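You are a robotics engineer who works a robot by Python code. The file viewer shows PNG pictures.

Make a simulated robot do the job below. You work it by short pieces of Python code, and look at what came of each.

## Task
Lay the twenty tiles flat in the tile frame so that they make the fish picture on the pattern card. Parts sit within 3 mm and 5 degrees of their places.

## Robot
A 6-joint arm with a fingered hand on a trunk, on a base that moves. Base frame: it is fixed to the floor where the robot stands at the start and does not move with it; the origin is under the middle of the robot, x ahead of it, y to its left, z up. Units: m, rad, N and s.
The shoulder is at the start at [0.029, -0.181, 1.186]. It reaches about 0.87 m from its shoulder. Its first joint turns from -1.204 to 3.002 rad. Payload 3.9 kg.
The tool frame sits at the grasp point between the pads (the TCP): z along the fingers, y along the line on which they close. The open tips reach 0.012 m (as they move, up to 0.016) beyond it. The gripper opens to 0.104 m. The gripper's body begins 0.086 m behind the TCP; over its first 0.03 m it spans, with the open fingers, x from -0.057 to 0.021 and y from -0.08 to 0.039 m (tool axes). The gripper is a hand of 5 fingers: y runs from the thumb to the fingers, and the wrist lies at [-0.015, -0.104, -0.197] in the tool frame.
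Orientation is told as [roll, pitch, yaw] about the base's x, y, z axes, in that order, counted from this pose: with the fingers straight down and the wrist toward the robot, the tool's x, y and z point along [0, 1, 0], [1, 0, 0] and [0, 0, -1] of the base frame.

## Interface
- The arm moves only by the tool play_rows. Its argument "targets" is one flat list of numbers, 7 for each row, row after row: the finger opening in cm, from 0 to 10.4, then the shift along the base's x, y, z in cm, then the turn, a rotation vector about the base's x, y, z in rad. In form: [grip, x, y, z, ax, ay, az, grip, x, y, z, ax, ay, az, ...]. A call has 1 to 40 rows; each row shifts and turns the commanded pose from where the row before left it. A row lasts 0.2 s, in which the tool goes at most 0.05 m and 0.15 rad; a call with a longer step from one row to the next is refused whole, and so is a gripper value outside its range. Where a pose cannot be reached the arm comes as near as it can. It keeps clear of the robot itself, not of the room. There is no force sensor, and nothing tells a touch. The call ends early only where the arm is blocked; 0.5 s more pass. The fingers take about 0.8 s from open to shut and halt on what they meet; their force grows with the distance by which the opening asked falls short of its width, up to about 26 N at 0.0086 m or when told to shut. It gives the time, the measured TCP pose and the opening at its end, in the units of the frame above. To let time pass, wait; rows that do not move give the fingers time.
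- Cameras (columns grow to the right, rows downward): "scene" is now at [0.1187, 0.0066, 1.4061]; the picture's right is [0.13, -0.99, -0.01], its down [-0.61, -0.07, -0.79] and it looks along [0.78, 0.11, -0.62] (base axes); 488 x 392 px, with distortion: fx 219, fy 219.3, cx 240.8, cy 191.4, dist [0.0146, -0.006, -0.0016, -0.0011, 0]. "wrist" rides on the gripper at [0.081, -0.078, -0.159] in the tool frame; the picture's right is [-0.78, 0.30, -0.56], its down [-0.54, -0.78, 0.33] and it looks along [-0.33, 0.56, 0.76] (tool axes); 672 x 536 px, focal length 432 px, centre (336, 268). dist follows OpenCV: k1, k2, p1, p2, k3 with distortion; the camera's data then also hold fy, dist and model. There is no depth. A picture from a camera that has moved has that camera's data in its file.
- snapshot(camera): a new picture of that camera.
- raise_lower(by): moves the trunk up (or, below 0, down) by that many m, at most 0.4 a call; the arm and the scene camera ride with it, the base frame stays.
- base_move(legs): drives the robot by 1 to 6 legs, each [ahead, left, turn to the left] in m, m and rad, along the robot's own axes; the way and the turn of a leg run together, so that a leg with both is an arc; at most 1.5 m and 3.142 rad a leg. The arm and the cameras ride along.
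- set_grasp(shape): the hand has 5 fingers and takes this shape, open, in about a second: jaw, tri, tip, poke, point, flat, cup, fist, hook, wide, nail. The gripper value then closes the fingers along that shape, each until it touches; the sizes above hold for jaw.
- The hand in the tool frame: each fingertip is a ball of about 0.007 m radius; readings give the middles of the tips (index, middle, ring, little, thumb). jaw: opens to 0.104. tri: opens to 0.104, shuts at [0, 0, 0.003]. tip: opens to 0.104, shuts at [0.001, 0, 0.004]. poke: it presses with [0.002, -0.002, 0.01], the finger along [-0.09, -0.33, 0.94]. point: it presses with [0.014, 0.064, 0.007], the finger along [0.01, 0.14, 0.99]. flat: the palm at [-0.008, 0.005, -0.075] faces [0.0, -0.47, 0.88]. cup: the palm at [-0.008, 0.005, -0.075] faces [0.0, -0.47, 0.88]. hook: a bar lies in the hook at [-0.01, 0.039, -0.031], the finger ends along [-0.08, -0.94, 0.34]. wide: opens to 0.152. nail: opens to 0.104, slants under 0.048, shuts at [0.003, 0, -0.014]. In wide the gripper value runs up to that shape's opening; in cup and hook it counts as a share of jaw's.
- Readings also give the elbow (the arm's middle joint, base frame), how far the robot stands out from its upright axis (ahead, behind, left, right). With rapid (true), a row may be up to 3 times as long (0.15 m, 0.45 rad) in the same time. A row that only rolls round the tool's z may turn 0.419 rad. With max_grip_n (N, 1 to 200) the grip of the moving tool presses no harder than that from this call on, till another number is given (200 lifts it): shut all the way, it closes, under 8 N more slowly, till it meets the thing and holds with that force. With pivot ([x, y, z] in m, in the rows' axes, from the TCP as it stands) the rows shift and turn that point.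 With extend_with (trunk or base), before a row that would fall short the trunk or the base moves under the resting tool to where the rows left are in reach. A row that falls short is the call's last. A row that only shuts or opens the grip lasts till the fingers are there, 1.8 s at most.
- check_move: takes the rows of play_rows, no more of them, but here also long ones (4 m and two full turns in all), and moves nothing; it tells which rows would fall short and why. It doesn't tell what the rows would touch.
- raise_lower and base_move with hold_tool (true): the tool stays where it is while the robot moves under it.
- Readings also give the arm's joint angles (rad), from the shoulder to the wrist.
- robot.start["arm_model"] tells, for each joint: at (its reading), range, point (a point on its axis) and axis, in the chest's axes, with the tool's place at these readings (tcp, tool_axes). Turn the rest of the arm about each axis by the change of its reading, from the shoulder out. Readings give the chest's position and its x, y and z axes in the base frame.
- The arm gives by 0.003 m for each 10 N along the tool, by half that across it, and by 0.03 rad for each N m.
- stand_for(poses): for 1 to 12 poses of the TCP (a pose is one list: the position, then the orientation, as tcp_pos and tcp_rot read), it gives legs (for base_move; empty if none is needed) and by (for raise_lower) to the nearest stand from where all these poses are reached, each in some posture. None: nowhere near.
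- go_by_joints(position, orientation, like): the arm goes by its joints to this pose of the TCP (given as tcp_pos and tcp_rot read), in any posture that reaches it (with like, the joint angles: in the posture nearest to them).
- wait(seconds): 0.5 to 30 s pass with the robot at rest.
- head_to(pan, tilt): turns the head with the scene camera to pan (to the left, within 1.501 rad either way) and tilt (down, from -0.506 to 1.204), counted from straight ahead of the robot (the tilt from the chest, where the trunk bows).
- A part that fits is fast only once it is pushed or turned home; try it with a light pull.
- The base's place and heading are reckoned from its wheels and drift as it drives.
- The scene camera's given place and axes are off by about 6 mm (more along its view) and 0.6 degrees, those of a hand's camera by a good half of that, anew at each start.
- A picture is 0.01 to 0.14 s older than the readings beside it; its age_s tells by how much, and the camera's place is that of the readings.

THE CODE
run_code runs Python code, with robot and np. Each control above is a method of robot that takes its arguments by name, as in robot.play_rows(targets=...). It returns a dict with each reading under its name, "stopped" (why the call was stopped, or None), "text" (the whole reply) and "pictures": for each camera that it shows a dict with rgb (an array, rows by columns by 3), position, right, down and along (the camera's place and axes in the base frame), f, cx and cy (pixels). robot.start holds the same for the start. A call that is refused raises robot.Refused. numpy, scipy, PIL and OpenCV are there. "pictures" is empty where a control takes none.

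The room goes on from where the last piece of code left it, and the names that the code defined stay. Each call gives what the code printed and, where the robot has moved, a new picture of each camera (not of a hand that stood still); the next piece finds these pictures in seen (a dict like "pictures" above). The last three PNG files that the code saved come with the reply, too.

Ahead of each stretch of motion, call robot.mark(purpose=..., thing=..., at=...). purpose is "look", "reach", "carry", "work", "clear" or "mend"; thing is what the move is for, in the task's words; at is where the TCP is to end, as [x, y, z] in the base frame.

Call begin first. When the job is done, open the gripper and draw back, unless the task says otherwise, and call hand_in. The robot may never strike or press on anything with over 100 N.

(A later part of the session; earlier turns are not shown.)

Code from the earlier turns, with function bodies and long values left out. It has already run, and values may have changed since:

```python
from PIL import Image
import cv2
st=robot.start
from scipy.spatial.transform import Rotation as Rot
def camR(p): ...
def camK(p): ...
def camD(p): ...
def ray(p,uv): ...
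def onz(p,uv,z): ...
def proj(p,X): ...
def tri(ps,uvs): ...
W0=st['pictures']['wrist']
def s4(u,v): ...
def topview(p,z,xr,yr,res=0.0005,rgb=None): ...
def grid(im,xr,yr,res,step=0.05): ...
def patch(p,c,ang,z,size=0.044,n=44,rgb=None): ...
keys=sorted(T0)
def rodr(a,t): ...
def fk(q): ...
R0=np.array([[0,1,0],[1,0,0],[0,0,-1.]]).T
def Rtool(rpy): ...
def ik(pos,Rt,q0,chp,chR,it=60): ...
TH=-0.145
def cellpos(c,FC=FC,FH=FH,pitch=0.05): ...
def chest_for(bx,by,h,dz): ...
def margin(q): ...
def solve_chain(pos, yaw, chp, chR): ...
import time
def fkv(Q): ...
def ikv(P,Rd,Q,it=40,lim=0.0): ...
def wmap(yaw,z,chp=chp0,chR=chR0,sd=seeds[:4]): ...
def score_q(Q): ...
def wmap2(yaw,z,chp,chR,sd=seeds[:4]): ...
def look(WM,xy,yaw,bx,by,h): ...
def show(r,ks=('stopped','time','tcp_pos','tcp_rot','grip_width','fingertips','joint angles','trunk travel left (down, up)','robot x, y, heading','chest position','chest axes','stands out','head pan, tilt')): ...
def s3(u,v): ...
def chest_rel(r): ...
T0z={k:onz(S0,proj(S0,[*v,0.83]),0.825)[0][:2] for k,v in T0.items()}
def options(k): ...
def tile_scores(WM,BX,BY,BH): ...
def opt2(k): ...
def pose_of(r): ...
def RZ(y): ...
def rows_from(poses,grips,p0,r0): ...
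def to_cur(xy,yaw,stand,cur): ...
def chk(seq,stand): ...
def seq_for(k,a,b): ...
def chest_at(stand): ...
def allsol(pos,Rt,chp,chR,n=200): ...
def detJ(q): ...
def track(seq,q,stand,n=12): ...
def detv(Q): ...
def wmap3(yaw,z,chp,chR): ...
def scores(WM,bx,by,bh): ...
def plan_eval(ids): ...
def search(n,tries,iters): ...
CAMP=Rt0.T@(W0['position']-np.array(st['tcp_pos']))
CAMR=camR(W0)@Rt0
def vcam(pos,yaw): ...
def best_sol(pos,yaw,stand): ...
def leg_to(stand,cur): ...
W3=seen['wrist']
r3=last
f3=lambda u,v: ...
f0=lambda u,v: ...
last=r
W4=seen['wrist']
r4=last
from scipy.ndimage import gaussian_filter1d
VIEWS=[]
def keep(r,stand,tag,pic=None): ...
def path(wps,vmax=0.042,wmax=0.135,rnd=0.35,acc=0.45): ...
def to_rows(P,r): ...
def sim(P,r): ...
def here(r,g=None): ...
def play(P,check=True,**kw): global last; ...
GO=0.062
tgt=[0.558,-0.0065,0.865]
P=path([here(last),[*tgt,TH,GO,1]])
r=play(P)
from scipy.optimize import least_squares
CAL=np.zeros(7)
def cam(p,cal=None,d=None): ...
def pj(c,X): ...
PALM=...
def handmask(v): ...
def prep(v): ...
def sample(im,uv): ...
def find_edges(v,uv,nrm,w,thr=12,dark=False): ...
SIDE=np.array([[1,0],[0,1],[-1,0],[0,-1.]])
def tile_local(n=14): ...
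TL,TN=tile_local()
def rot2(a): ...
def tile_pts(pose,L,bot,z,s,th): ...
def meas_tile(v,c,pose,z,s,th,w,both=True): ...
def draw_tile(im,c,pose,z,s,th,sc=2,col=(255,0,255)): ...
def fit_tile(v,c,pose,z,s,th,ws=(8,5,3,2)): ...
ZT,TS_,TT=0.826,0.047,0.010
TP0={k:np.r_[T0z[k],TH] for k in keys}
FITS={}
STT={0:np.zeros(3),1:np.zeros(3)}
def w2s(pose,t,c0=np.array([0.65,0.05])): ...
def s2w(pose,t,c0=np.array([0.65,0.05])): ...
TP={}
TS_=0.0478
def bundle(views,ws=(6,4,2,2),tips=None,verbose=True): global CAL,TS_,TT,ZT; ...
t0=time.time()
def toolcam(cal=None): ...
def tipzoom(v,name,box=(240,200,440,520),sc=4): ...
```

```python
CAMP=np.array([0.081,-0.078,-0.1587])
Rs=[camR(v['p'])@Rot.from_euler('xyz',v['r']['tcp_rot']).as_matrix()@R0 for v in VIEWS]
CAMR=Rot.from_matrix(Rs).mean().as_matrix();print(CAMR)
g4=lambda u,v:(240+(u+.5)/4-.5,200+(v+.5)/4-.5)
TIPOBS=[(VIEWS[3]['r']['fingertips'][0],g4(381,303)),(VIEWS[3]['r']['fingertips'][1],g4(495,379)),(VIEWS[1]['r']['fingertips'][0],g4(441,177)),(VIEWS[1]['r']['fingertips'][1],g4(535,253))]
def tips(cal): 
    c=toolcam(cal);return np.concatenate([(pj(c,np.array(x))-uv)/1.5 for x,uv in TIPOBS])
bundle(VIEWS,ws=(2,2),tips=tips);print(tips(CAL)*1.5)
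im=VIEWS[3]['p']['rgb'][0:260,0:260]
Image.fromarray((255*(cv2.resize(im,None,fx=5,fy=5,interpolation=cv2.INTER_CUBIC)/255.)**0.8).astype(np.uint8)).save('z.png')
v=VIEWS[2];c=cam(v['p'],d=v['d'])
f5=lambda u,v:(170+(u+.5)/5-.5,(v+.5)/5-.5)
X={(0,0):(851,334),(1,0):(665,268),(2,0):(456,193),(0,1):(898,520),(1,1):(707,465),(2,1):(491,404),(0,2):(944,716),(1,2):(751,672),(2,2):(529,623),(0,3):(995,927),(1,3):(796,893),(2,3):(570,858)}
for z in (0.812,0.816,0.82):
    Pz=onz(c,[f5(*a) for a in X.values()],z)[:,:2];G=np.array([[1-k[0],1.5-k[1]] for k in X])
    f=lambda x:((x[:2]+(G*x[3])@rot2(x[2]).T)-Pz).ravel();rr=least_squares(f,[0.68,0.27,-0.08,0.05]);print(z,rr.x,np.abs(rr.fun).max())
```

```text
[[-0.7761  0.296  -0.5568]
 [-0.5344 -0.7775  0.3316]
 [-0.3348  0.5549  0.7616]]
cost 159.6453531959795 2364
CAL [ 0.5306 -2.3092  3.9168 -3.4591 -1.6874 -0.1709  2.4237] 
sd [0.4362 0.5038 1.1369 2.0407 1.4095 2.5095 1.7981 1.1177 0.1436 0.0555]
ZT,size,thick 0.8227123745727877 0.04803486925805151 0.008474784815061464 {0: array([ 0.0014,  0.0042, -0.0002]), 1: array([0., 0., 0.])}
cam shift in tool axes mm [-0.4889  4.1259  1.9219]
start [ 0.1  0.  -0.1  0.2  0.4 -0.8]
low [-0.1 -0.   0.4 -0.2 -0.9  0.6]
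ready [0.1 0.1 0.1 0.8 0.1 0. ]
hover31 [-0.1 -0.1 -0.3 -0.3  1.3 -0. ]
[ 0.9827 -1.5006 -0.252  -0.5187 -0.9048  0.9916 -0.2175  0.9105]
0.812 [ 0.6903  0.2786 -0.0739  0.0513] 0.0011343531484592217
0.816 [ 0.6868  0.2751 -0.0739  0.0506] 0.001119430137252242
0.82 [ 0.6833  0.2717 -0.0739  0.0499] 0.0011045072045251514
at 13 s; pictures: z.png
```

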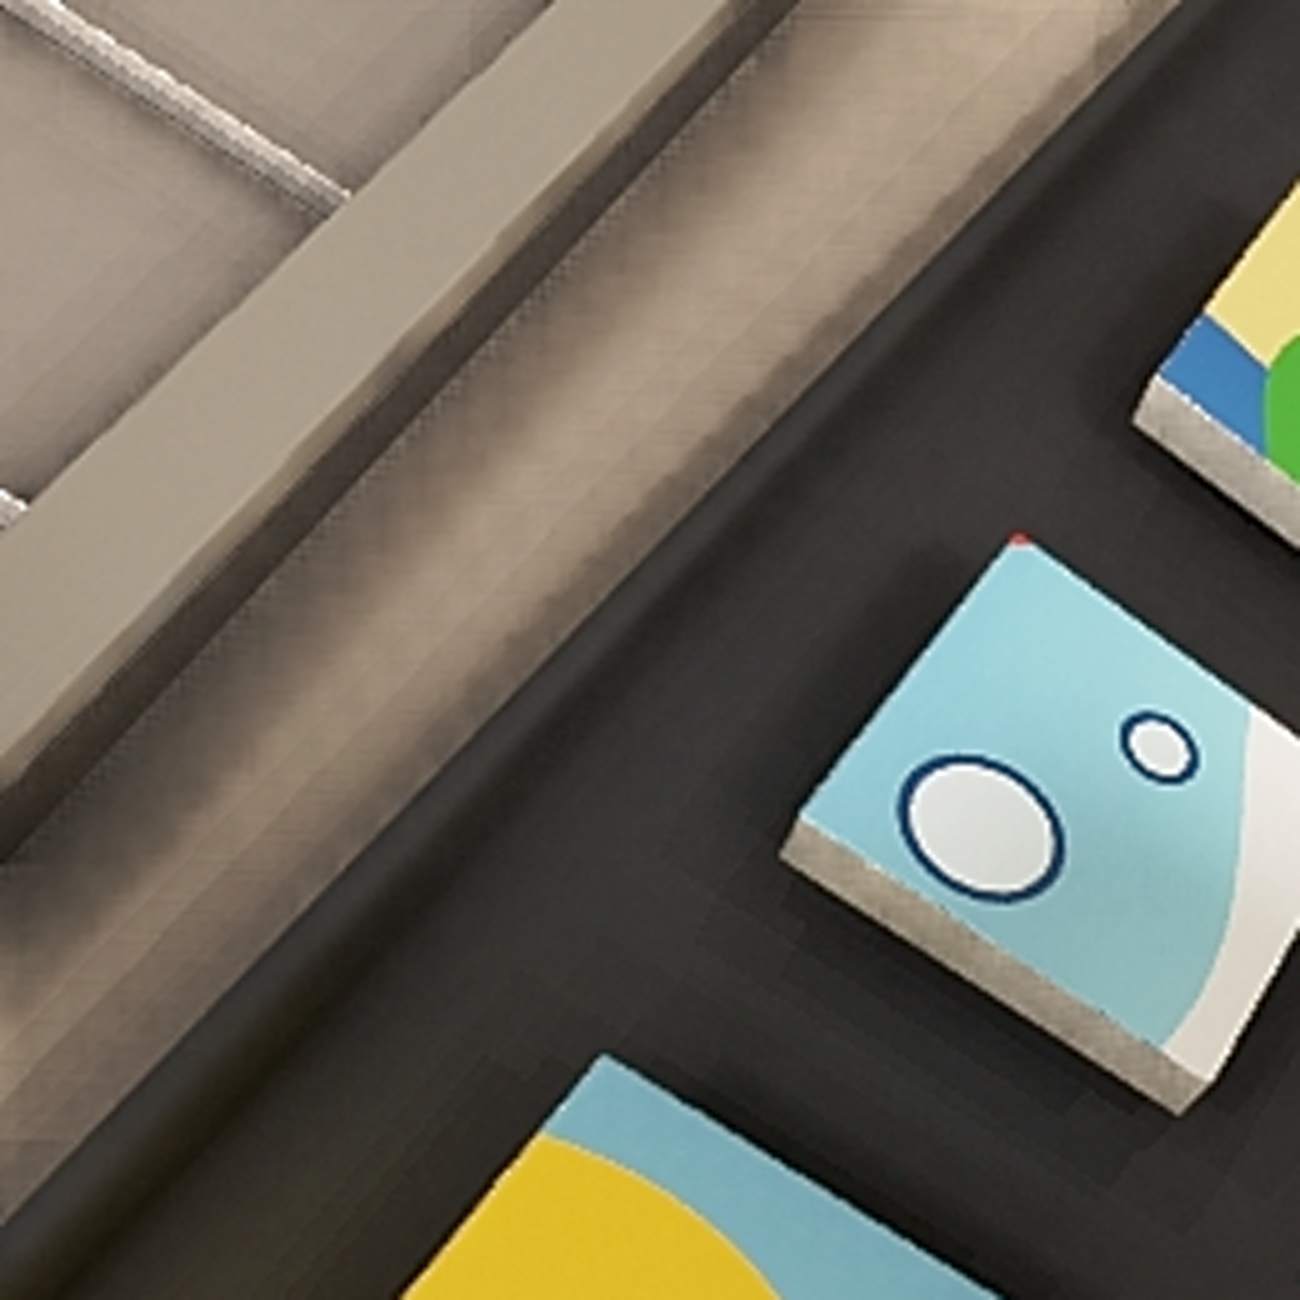

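```python
def tcp_from(p,d=None):
    Rt=camR(p).T@CAMR;pos=np.array(p['position'])-Rt@CAMP
    return pos,Rot.from_matrix(Rt@R0.T)
def sync():
    global CUR
    p=robot.snapshot(camera='wrist')['pictures']['wrist'];CUR=tcp_from(p);return p
def here(g): return [*CUR[0],CUR[1].as_euler('xyz')[2],g,1]
def play(P,check=True,quiet=False,**kw):
    global last
    # spread the small tilt correction over the rows
    e=CUR[1].as_euler('xyz');n=len(P)
    poses=[(q[:3],Rot.from_euler('xyz',[e[0]*max(0,1-(i+1)/min(n,4)),e[1]*max(0,1-(i+1)/min(n,4)),q[3]])) for i,q in enumerate(P)]
    rows=rows_from(poses,P[:,4],*CUR)
    if check:
        c=robot.check_move(targets=rows)['text']
        if 'every row is in reach' not in c: print(sim(P,last));raise RuntimeError(c)
    r=robot.play_rows(targets=rows,**kw);last=r;p=sync();r['pictures']['wrist']=p
    print('stopped',r['stopped'],'t',r['time'],'n',n,'cam-tcp',CUR[0].round(4),CUR[1].as_euler('xyz').round(3),'err mm',((CUR[0]-P[-1,:3])*1000).round(1),'| read err',((np.array(r['tcp_pos'])-P[-1,:3])*1000).round(1),r['tcp_rot'],'w',r['grip_width'],'tips',(np.array(r['fingertips'])[[0,1,4]]*1000).round(1).tolist())
    return r
sync();print(CUR[0],CUR[1].as_euler('xyz'),TP[3,1])
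ZG=0.8258
t=TP[3,1];tgt=[float(t[0]),float(t[1]),ZG]
P=path([here(GO),[t[0],t[1],ZG+0.018,t[2],GO,0.5],[*tgt,t[2],GO,0.25]]);print(P)
robot.mark(purpose='reach',thing='tile for row 3, column 5',at=tgt)
r=play(P);v=keep(r,1,'down31');v['tray']=list(keys);v['d']=np.zeros(6)
tipzoom(v,'tip.png',box=(220,230,440,500),sc=5)
```

```text
[ 0.5591 -0.0061  0.8631] [ 0.0018  0.0063 -0.1457] [ 0.5609 -0.005  -0.1303]
[[ 0.5599 -0.0056  0.854  -0.1386  0.062 ]
 [ 0.5608 -0.005   0.8399 -0.1307  0.062 ]
 [ 0.5609 -0.005   0.8304 -0.1303  0.062 ]
 [ 0.5609 -0.005   0.8258 -0.1303  0.062 ]]
stopped None t 14.3 n 4 cam-tcp [ 0.5595 -0.0041  0.827 ] [-0.004 -0.006 -0.131] err mm [-1.4  0.9  1.2] | read err [-1.2  0.3  1.6] [-0.003, -0.006, -0.133] w 0.0614 tips [[8.9, 38.7, 3.2], [-8.9, 38.2, 3.5], [-0.3, -38.8, 2.9]]
at 14 s; pictures: scene, wrist, tip.png
```

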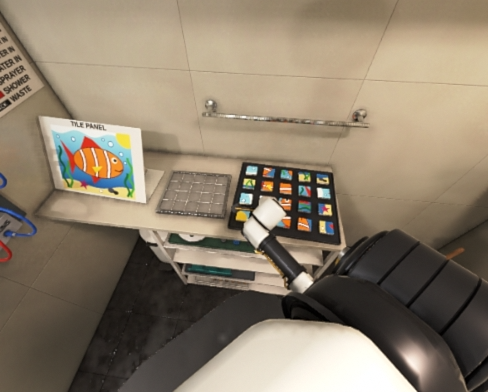

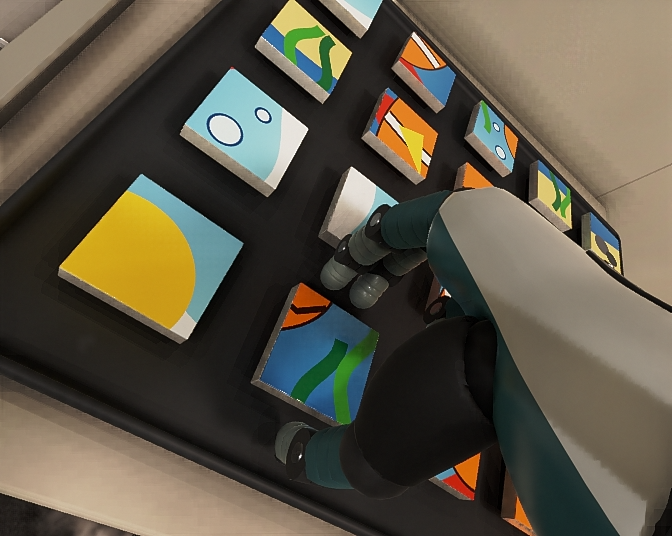

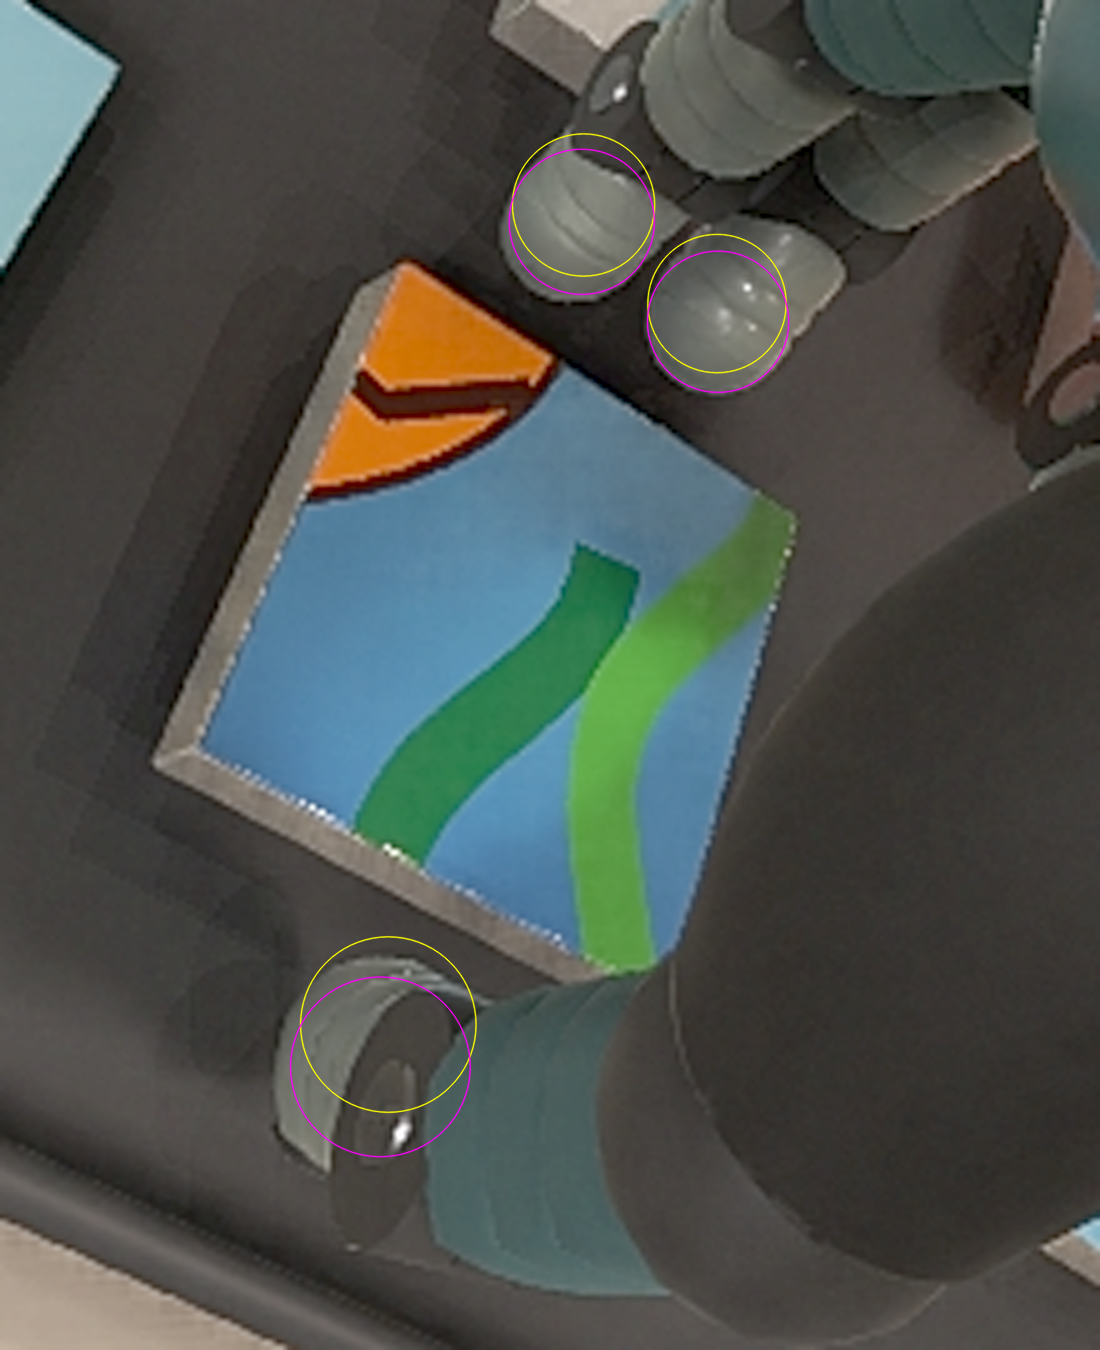

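```python
def loc_view(v,ws=(8,5,3,2),free=True):
    """camera pose from the known tray tiles"""
    d=np.zeros(6)
    for w in ws:
        c=cam(v['p'],d=d);O=[];X=[]
        for k in v['tray']:
            ps=w2s(TP[k],STT[v['stand']]);o=meas_tile(v,c,ps,ZT,TS_,TT,w)
            if o is not None: O.append(o);X.append(tile_pts(ps,o[:,:2],o[:,2],ZT,TS_,TT))
        O=np.vstack(O);X=np.vstack(X)
        f=lambda x:np.r_[((pj(cam(v['p'],d=x),X)-O[:,3:5])*O[:,5:7]).sum(1),x/[.01,.01,.01,.03,.03,.03]]
        d=least_squares(f,d,loss='cauchy',f_scale=max(0.4,w/4),x_scale=1e-3).x
    Rt=camR(v['p']).T@CAMR;dt=d[:3]+np.cross(d[3:],-Rt@CAMP)
    return d,dt,len(O),np.median(abs(f(d)))
for v in VIEWS[1:]:
    d,dt,n,e=loc_view(v);print(v['tag'],(d*1000).round(1),'tcp shift',(dt*1000).round(1),n,round(e,2))
VIEWS[-1]['d']=d
bundle(VIEWS,ws=(2,2),tips=tips)
for i in range(3):
    p=robot.snapshot(camera='wrist')['pictures']['wrist'];print(p['position'],p['along'])
```

```text
low [-0.1 -0.1  0.8 -0.3 -0.3  0.7] tcp shift [-0.  -0.1  0.8] 801 0.12
ready [ 0.2 -0.   0.3  0.9  0.7  0.2] tcp shift [0.  0.2 0.3] 361 0.14
hover31 [-0.1 -0.1 -0.4 -0.3  1.3 -0. ] tcp shift [-0.3 -0.1 -0.4] 687 0.11
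down31 [ 1.2 -0.8 -1.3 -0.7  0.3  0.9] tcp shift [ 1.3 -0.9 -1.3] 717 0.11
cost 202.90544180516497 3082
CAL [ 0.54   -2.6069  4.997  -4.5349 -1.7165  0.2225  1.0602] 
sd [0.4192 0.4776 1.0365 1.9442 1.3208 2.4598 1.6203 0.9763 0.1245 0.044 ]
ZT,size,thick 0.8233625959997957 0.04786098743963722 0.008459346186194391 {0: array([0.0014, 0.0026, 0.0001]), 1: array([0., 0., 0.])}
cam shift in tool axes mm [-0.6987  4.9595  2.6406]
start [ 0.1  0.1 -0.2  0.4  1.  -0.6]
low [-0.1 -0.1  0.4 -0.  -1.2  0.4]
ready [-0.   0.1  0.2  1.3  0.2 -0.1]
hover31 [-0.6  0.3  0.2 -0.2  1.2 -0.3]
down31 [ 0.6 -0.4 -0.6 -0.5  0.2  0.5]
[0.492  0.0872 0.9849] [ 0.5101 -0.4083 -0.7571]
[0.492  0.0872 0.9849] [ 0.5101 -0.4083 -0.7571]
[0.492  0.0872 0.9849] [ 0.5101 -0.4083 -0.7571]
at 14 s; pictures: none, as the robot has not moved
```

```python
CMD=np.array([*tgt,t[2]])
r=robot.play_rows(targets=[0,0,0,0,0,0,0],max_grip_n=8);last=r;show(r,('stopped','time','tcp_pos','tcp_rot','grip_width','fingertips'))
r['pictures']['wrist']=sync();v=keep(r,1,'shut31');v['tray']=[k for k in keys if k!=(3,1)];v['d']=np.zeros(6)
d,dt,n,e=loc_view(v);print((d*1000).round(1),(dt*1000).round(1),CUR[0]+dt);v['d']=d
tipzoom(v,'tip.png',box=(220,230,440,500),sc=5)
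```

```text
stopped : None
time : 15.8
tcp_pos : [0.5604, -0.0039, 0.8267]
tcp_rot : [-0.003, -0.006, -0.131]
grip_width : 0.0422
fingertips : [[0.009, 0.0274, 0.0037], [-0.0097, 0.0283, 0.004], [-0.0247, -0.0076, -0.0612], [-0.0366, -0.0073, -0.0663], [-0.0001, -0.0311, 0.0034]]
[-0.  -0.6 -0.1 -0.7  0.7  0.2] [-0.1 -0.7 -0.1] [ 0.5605 -0.0054  0.8261]
at 16 s; pictures: scene, wrist, tip.png
```

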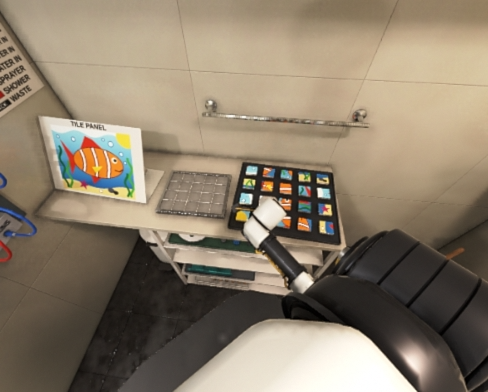

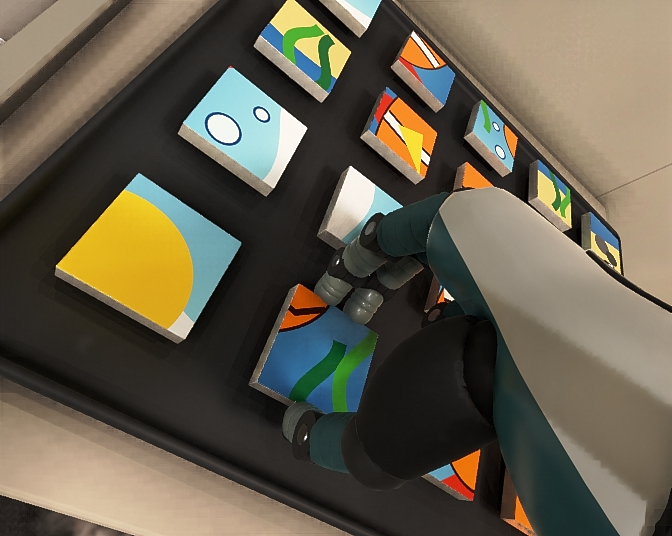

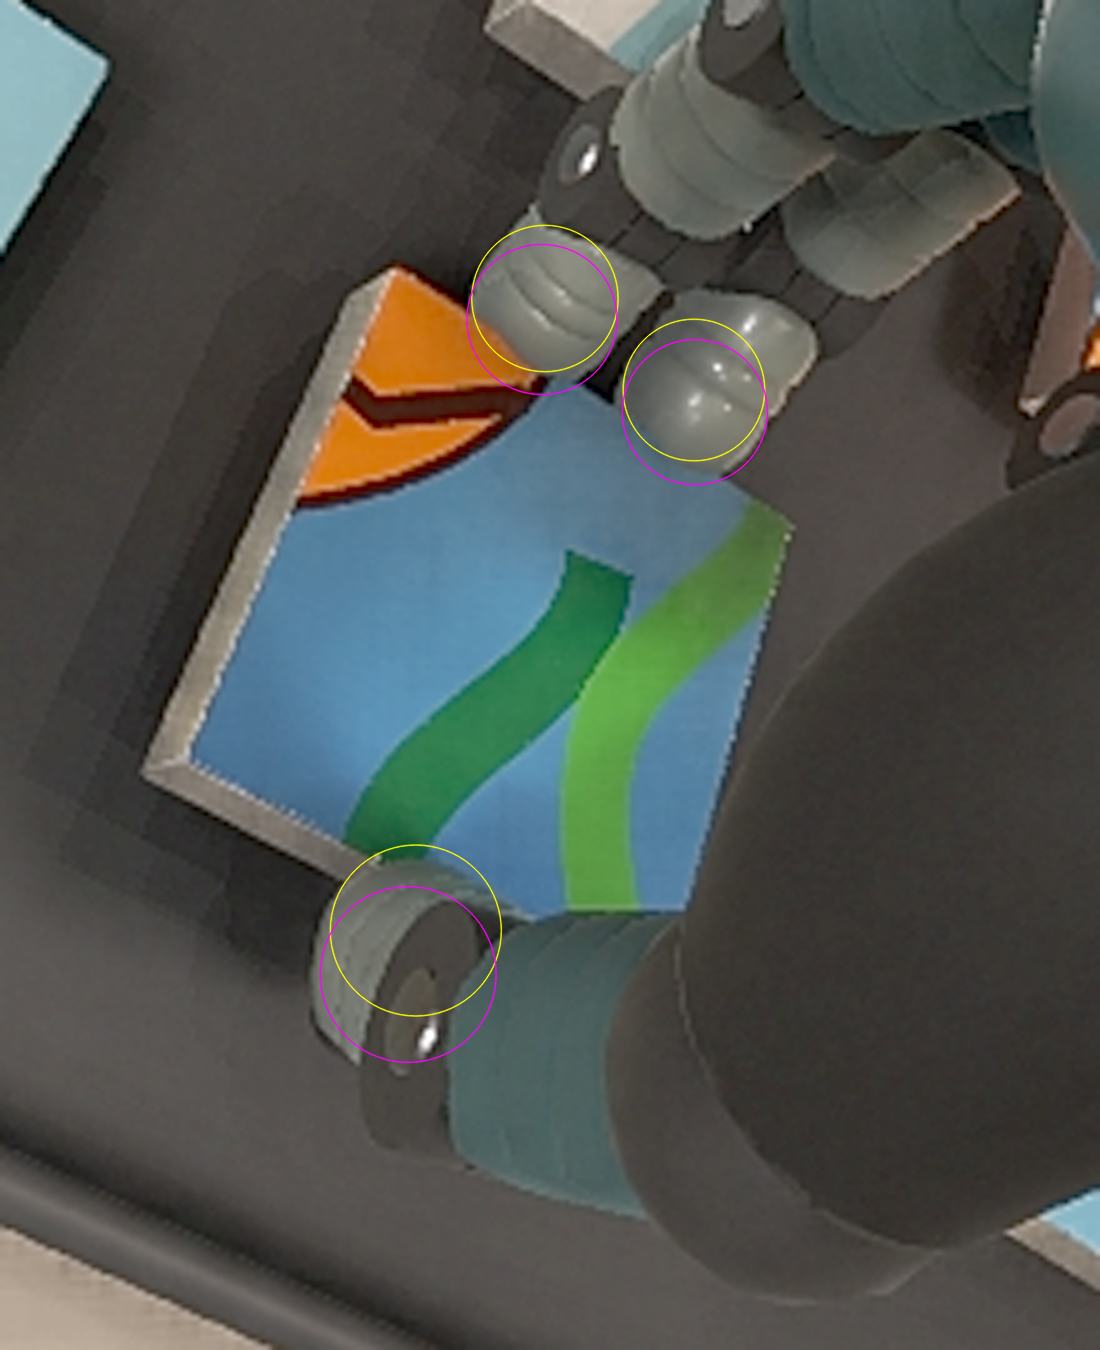

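```python
CMD=np.array([0.5607,-0.0052,0.8259,-0.131]);TILT=np.array([-0.003,-0.005])
def here(g): return [*CMD,g,1]
def play(P,check=True,tilt=(0,0),**kw):
    global last,CMD,TILT
    n=len(P);tilt=np.array(tilt,float)
    poses=[(q[:3],Rot.from_euler('xyz',[*(TILT+(tilt-TILT)*(i+1)/n),q[3]])) for i,q in enumerate(P)]
    rows=rows_from(poses,P[:,4],CMD[:3],Rot.from_euler('xyz',[*TILT,CMD[3]]))
    if check:
        c=robot.check_move(targets=rows)['text']
        if 'every row is in reach' not in c: print(sim(P,last));raise RuntimeError(c)
    r=robot.play_rows(targets=rows,**kw);last=r;p=sync();r['pictures']['wrist']=p
    CMD=P[-1,:4].copy();TILT=tilt
    e=CUR[1].as_euler('xyz')
    print('stopped',r['stopped'],'t',r['time'],'n',n,'pos',CUR[0].round(4),'err mm',((CUR[0]-CMD[:3])*1000).round(1),'rot err',(e-[*TILT,CMD[3]]).round(3),'w',r['grip_width'],'tips',(np.array(r['fingertips'])[[0,1,4]]*1000).round(1).tolist())
    if r['stopped']: raise RuntimeError(r['text'])
    return r
FR=np.array([0.6868,0.2751,-0.0739]);PITCH=0.0506
def cell(c,F=None):
    F=FR if F is None else F
    return np.r_[F[:2]+rot2(F[2])@np.array([1.5-c[0],2-c[1]])*PITCH,F[2]]
cc=cell((2,4));ZH=0.846
P=path([here(0),[CMD[0],CMD[1],CMD[2]+0.026,CMD[3],0,0.3],[cc[0],cc[1],0.856,cc[2],0,1],[cc[0],cc[1],ZH,cc[2],0,0.4]]);print(P,sim(P,last))
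robot.mark(purpose='carry',thing='tile for row 3, column 5',at=[float(cc[0]),float(cc[1]),0.826])
r=play(P);v=keep(r,1,'over24');v['tray']=[k for k in keys if k!=(3,1)];v['d']=np.zeros(6)
Image.fromarray(cv2.resize(v['p']['rgb'],None,fx=2,fy=2,interpolation=cv2.INTER_CUBIC)).save('z.png')
```

```text
[[ 0.5607 -0.0052  0.8314 -0.131   0.    ]
 [ 0.5607 -0.0051  0.8425 -0.131   0.    ]
 [ 0.5662  0.0054  0.8515 -0.1277  0.    ]
 [ 0.5839  0.0398  0.8529 -0.1168  0.    ]
 [ 0.6027  0.0762  0.8537 -0.1053  0.    ]
 [ 0.6214  0.1127  0.8546 -0.0939  0.    ]
 [ 0.6402  0.149   0.8553 -0.0824  0.    ]
 [ 0.6526  0.1732  0.852  -0.0748  0.    ]
 [ 0.6541  0.176   0.846  -0.0739  0.    ]] ik err 0.0000, margin 0.38, det -0.0237, max dq 0.15, wrist max x 0.549 z 1.053 max y 0.169
stopped None t 18.1 n 9 pos [0.6545 0.178  0.8469] err mm [0.4 2.  0.9] rot err [0.002 0.001 0.001] w 0.0422 tips [[9.0, 27.4, 3.7], [-9.7, 28.3, 4.0], [-0.1, -31.1, 3.4]]
at 18 s; pictures: scene, wrist, z.png
```

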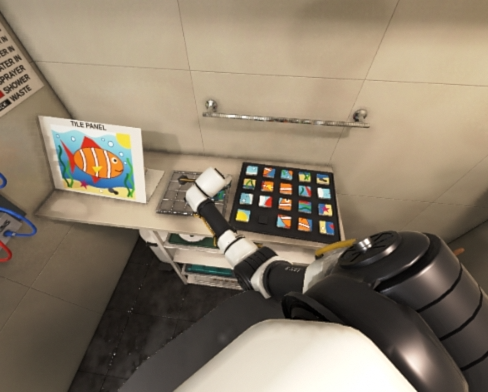

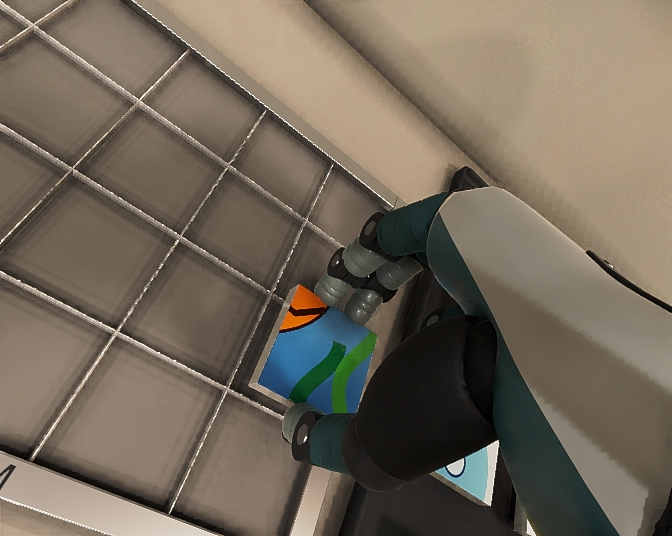

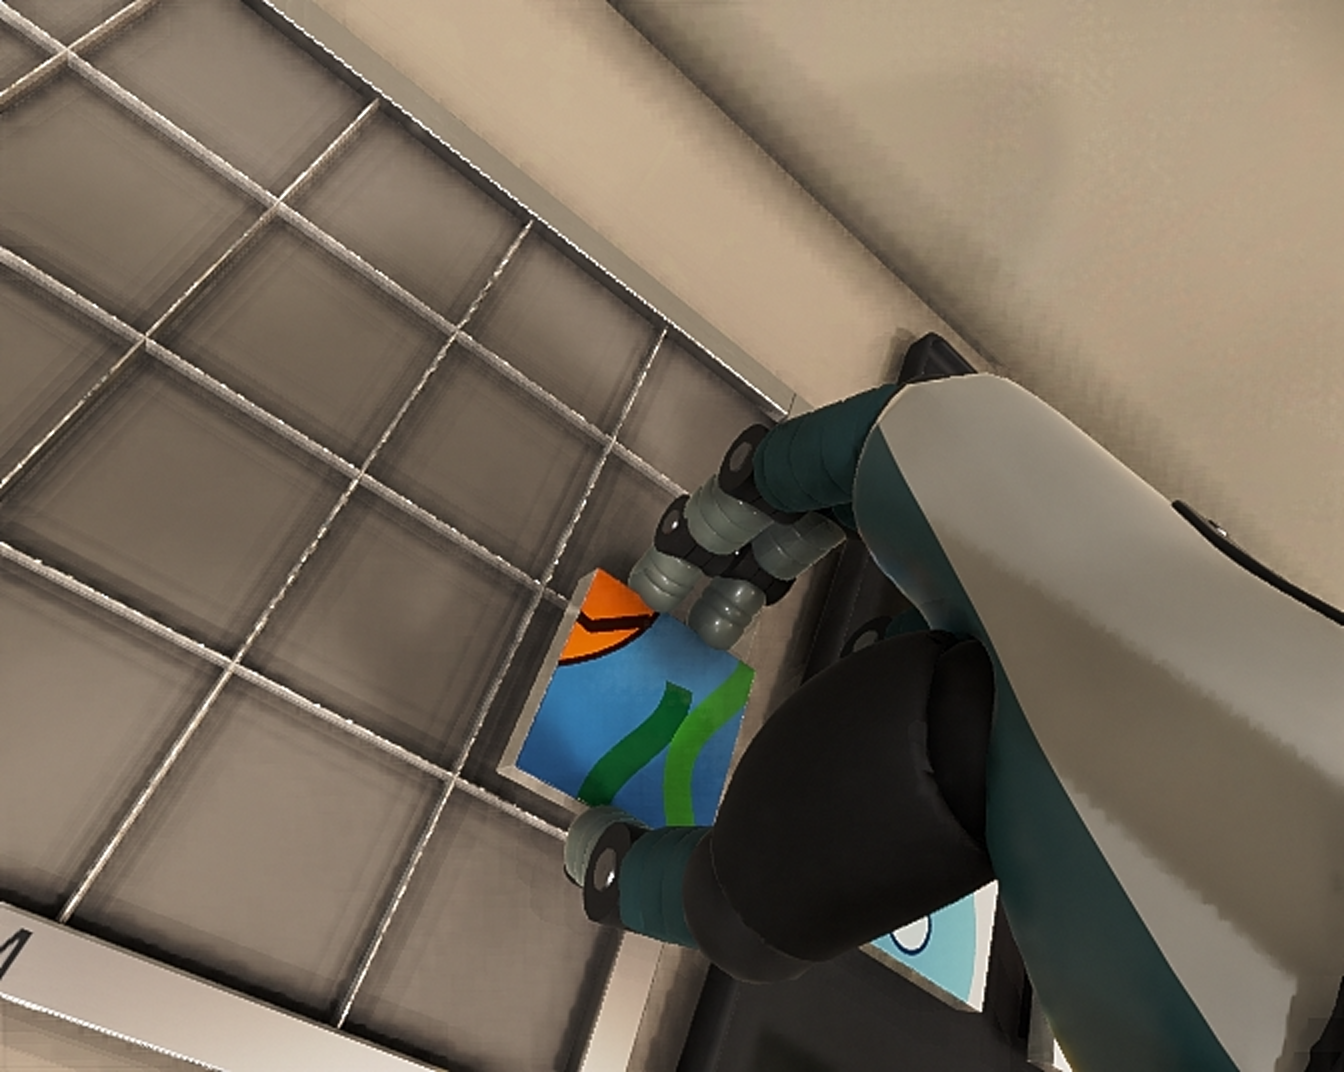

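```python
v=VIEWS[-1];c=cam(v['p']);print(c['position'])
def fpatch(c,F,z,ar,br,res=0.0002):
    A,B=np.meshgrid(np.arange(ar[1],ar[0],-res),np.arange(br[1],br[0],-res),indexing='ij')
    xy=F[:2]+np.stack([A,B],-1)@rot2(F[2]).T
    uv=pj(c,np.concatenate([xy,np.full(A.shape+(1,),z)],-1)).astype(np.float32)
    return cv2.remap(c['rgb'],uv[...,0],uv[...,1],cv2.INTER_CUBIC)
im=fpatch(c,FR,0.816,(-0.125,0.125),(-0.15,0.10))
for a in np.arange(-2,3)*PITCH: cv2.line(im,(0,int((0.125-a)/0.0002)),(30,int((0.125-a)/0.0002)),(255,0,0),1)
for b in (np.arange(-3,3)+.5)*PITCH: cv2.line(im,(int((0.1-b)/0.0002),0),(int((0.1-b)/0.0002),30),(255,0,0),1)
Image.fromarray(im).save('rect.png')
Image.fromarray(cv2.resize(v['p']['rgb'][260:480,0:260],None,fx=5,fy=5,interpolation=cv2.INTER_CUBIC)).save('z.png')
Image.fromarray(cv2.resize(v['p']['rgb'][20:240,100:360],None,fx=5,fy=5,interpolation=cv2.INTER_CUBIC)).save('z2.png')
```

```text
[0.5875 0.263  1.0032]
at 18 s; pictures: rect.png, z.png, z2.png
```

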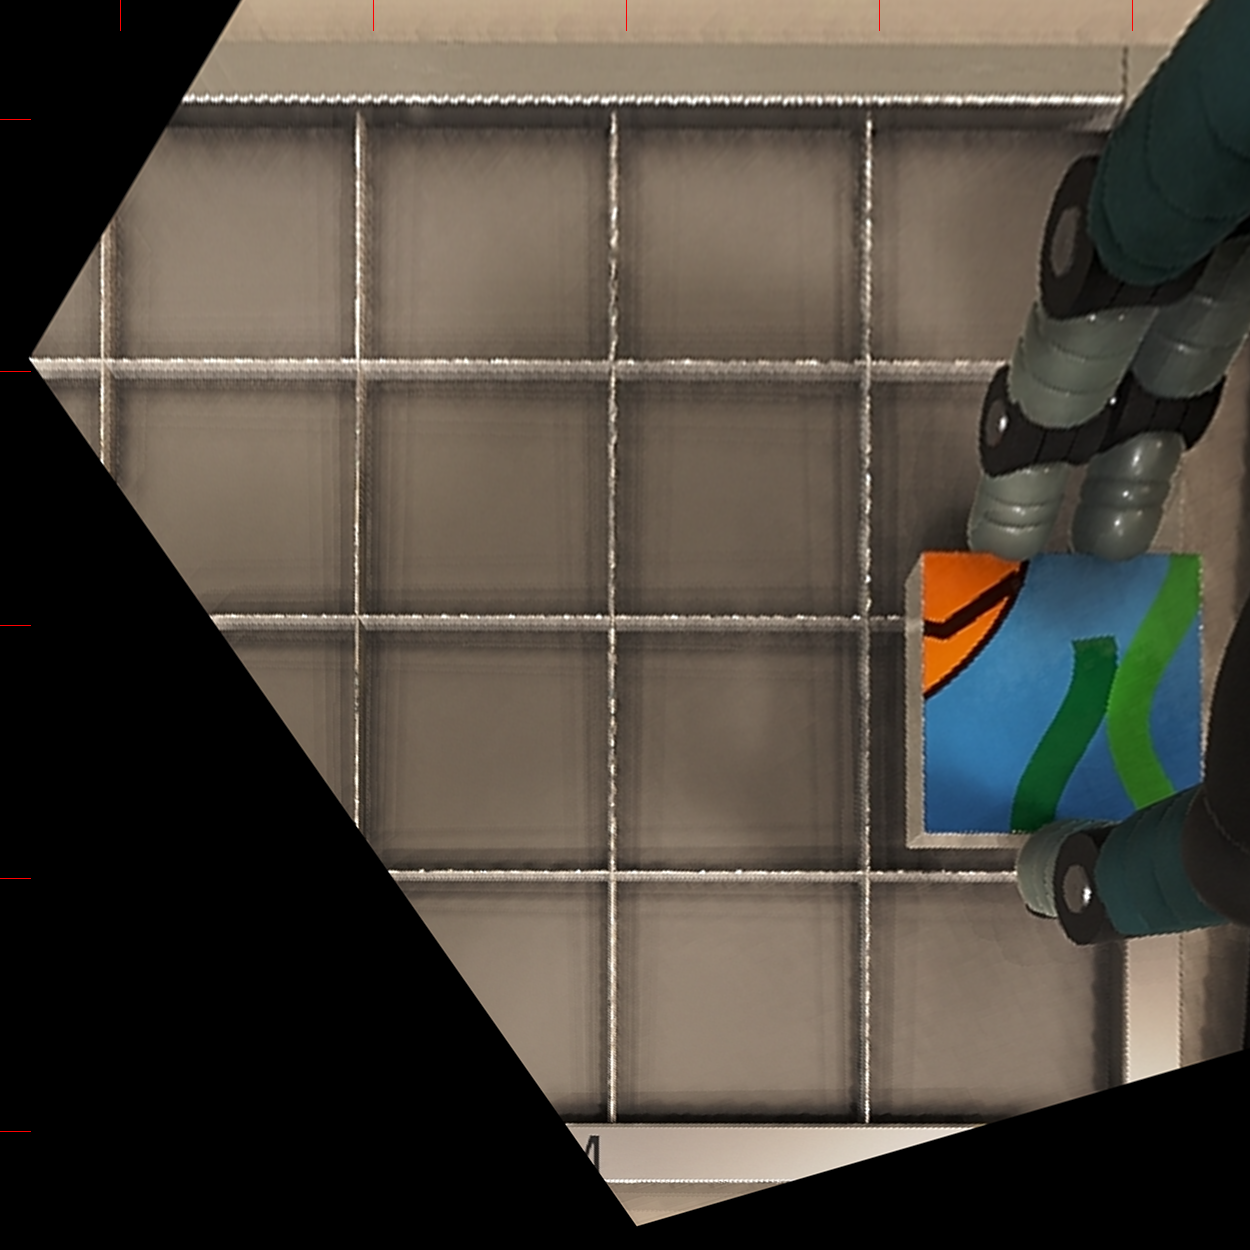

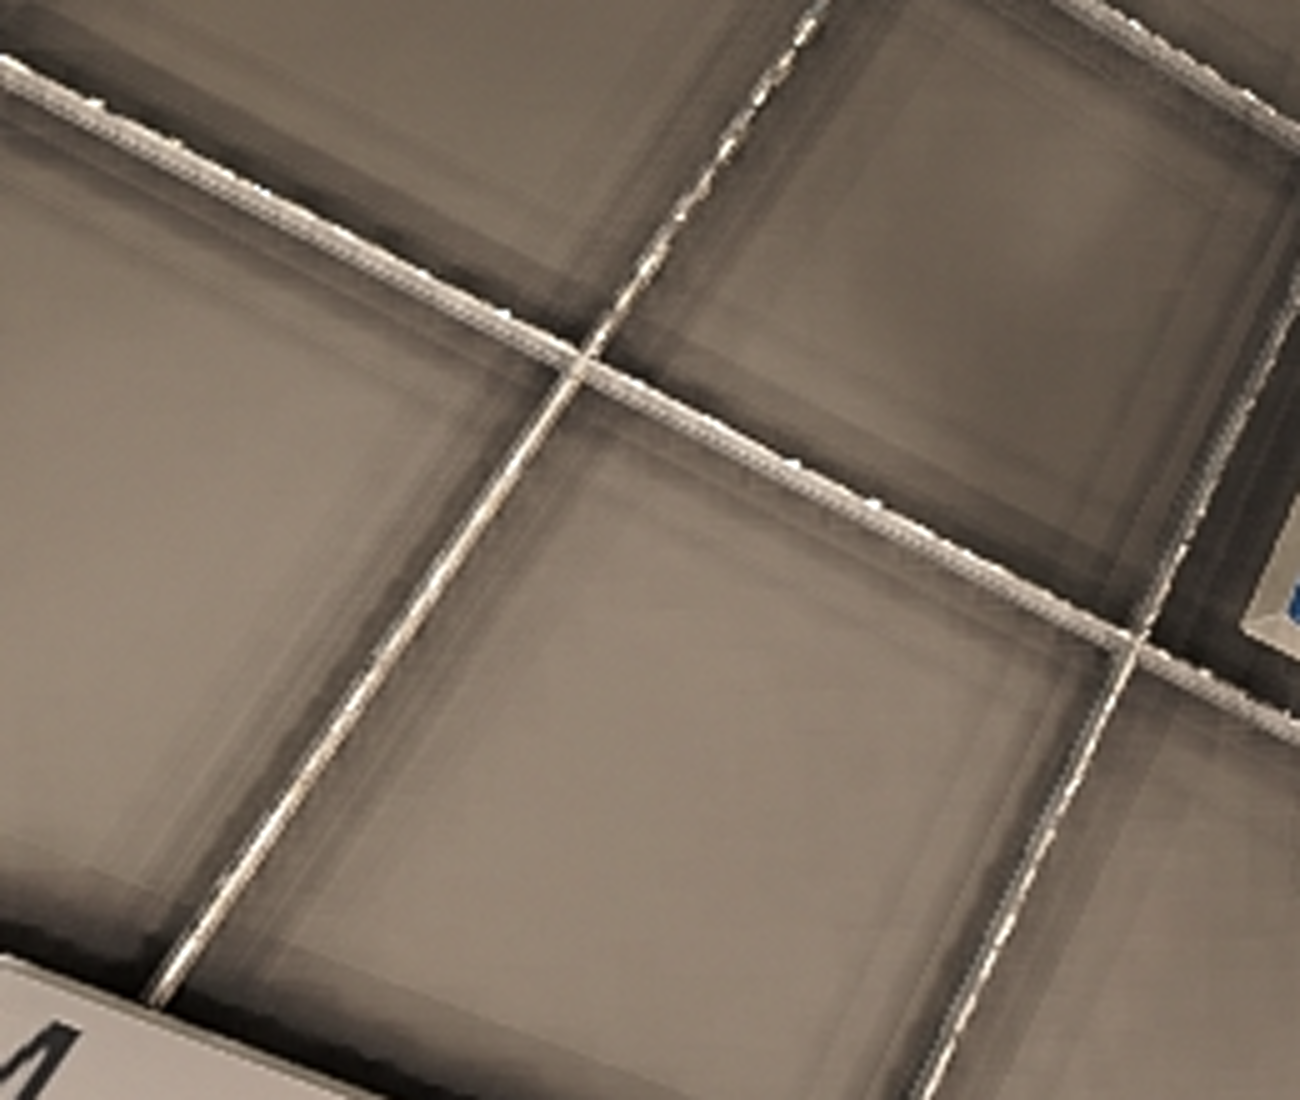

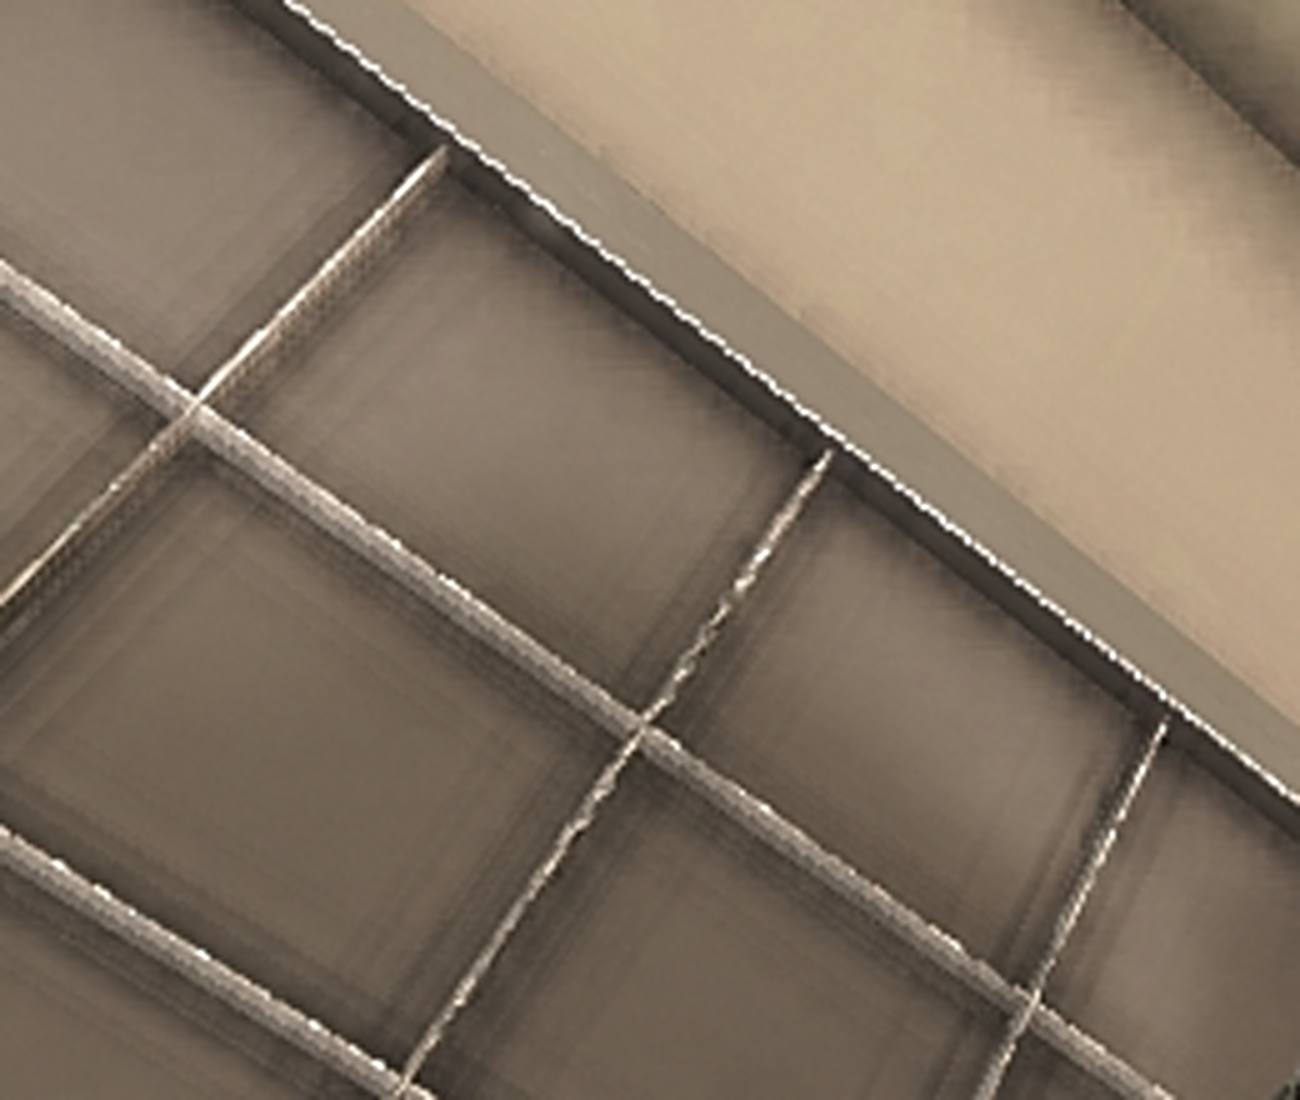

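```python
def profile(c,F,z,axis,pos,span,half=0.006,res=0.0001):
    t=np.arange(-half,half,res);s=np.concatenate([np.arange(a,b,0.0003) for a,b in span])
    T,S=np.meshgrid(pos+t,s,indexing='ij');ab=np.stack([T,S] if axis==0 else [S,T],-1)
    uv=pj(c,np.concatenate([F[:2]+ab@rot2(F[2]).T,np.full(T.shape+(1,),z)],-1)).astype(np.float32)
    I=cv2.remap(c['rgb'],uv[...,0],uv[...,1],cv2.INTER_CUBIC).astype(float).mean(2)
    return t,I.mean(1)
def plot(profs,name,W=420,Hh=220,cols=3):
    rows=(len(profs)+cols-1)//cols;im=np.full((rows*Hh,cols*W,3),255,np.uint8)
    for i,(lab,t,I) in enumerate(profs):
        ox,oy=(i%cols)*W,(i//cols)*Hh;sx=lambda x:ox+10+(x-t[0])/(t[-1]-t[0])*(W-20)
        for g in np.arange(np.ceil(t[0]*1000),t[-1]*1000):
            cv2.line(im,(int(sx(g/1000)),oy+20),(int(sx(g/1000)),oy+Hh-5),(200,200,200) if g else (255,150,150),1)
        pts=np.c_[sx(t),oy+Hh-5-I/255*(Hh-25)];cv2.polylines(im,[np.round(pts*8).astype(np.int32)],False,(0,0,200),1,cv2.LINE_AA,3)
        cv2.putText(im,lab,(ox+10,oy+14),0,0.45,(0,0,0),1)
    Image.fromarray(im).save(name)
F1=np.array([0.6868+0.0004,0.2751+0.0027,-0.0739]);print('cam in frame',rot2(-F1[2])@(c['position'][:2]-F1[:2]))
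pr=[]
for a in (-2,-1,0,1,2): pr.append(('a=%d'%a,*profile(c,F1,0.816,0,a*PITCH,[(-0.07,-0.032),(-0.018,0.018)] if a>-2 else [(-0.07,-0.032)],half=0.006)))
for b in (-2.5,-1.5,-0.5,0.5,1.5): pr.append(('b=%.1f'%b,*profile(c,F1,0.816,1,b*PITCH,[(-0.088,-0.07)] if b<-2 else ([(0.058,0.075)] if b>1 else [(0.008,0.045),(0.058,0.09)]))))
pr.append(('far outer',*profile(c,F1,0.816,0,2*PITCH+0.015,[(-0.07,0.03)])));pr.append(('near outer',*profile(c,F1,0.816,0,-2*PITCH-0.01,[(-0.04,-0.025)])))
plot(pr,'prof.png')
```

```text
cam in frame [-0.0983 -0.0221]
at 18 s; pictures: prof.png
```

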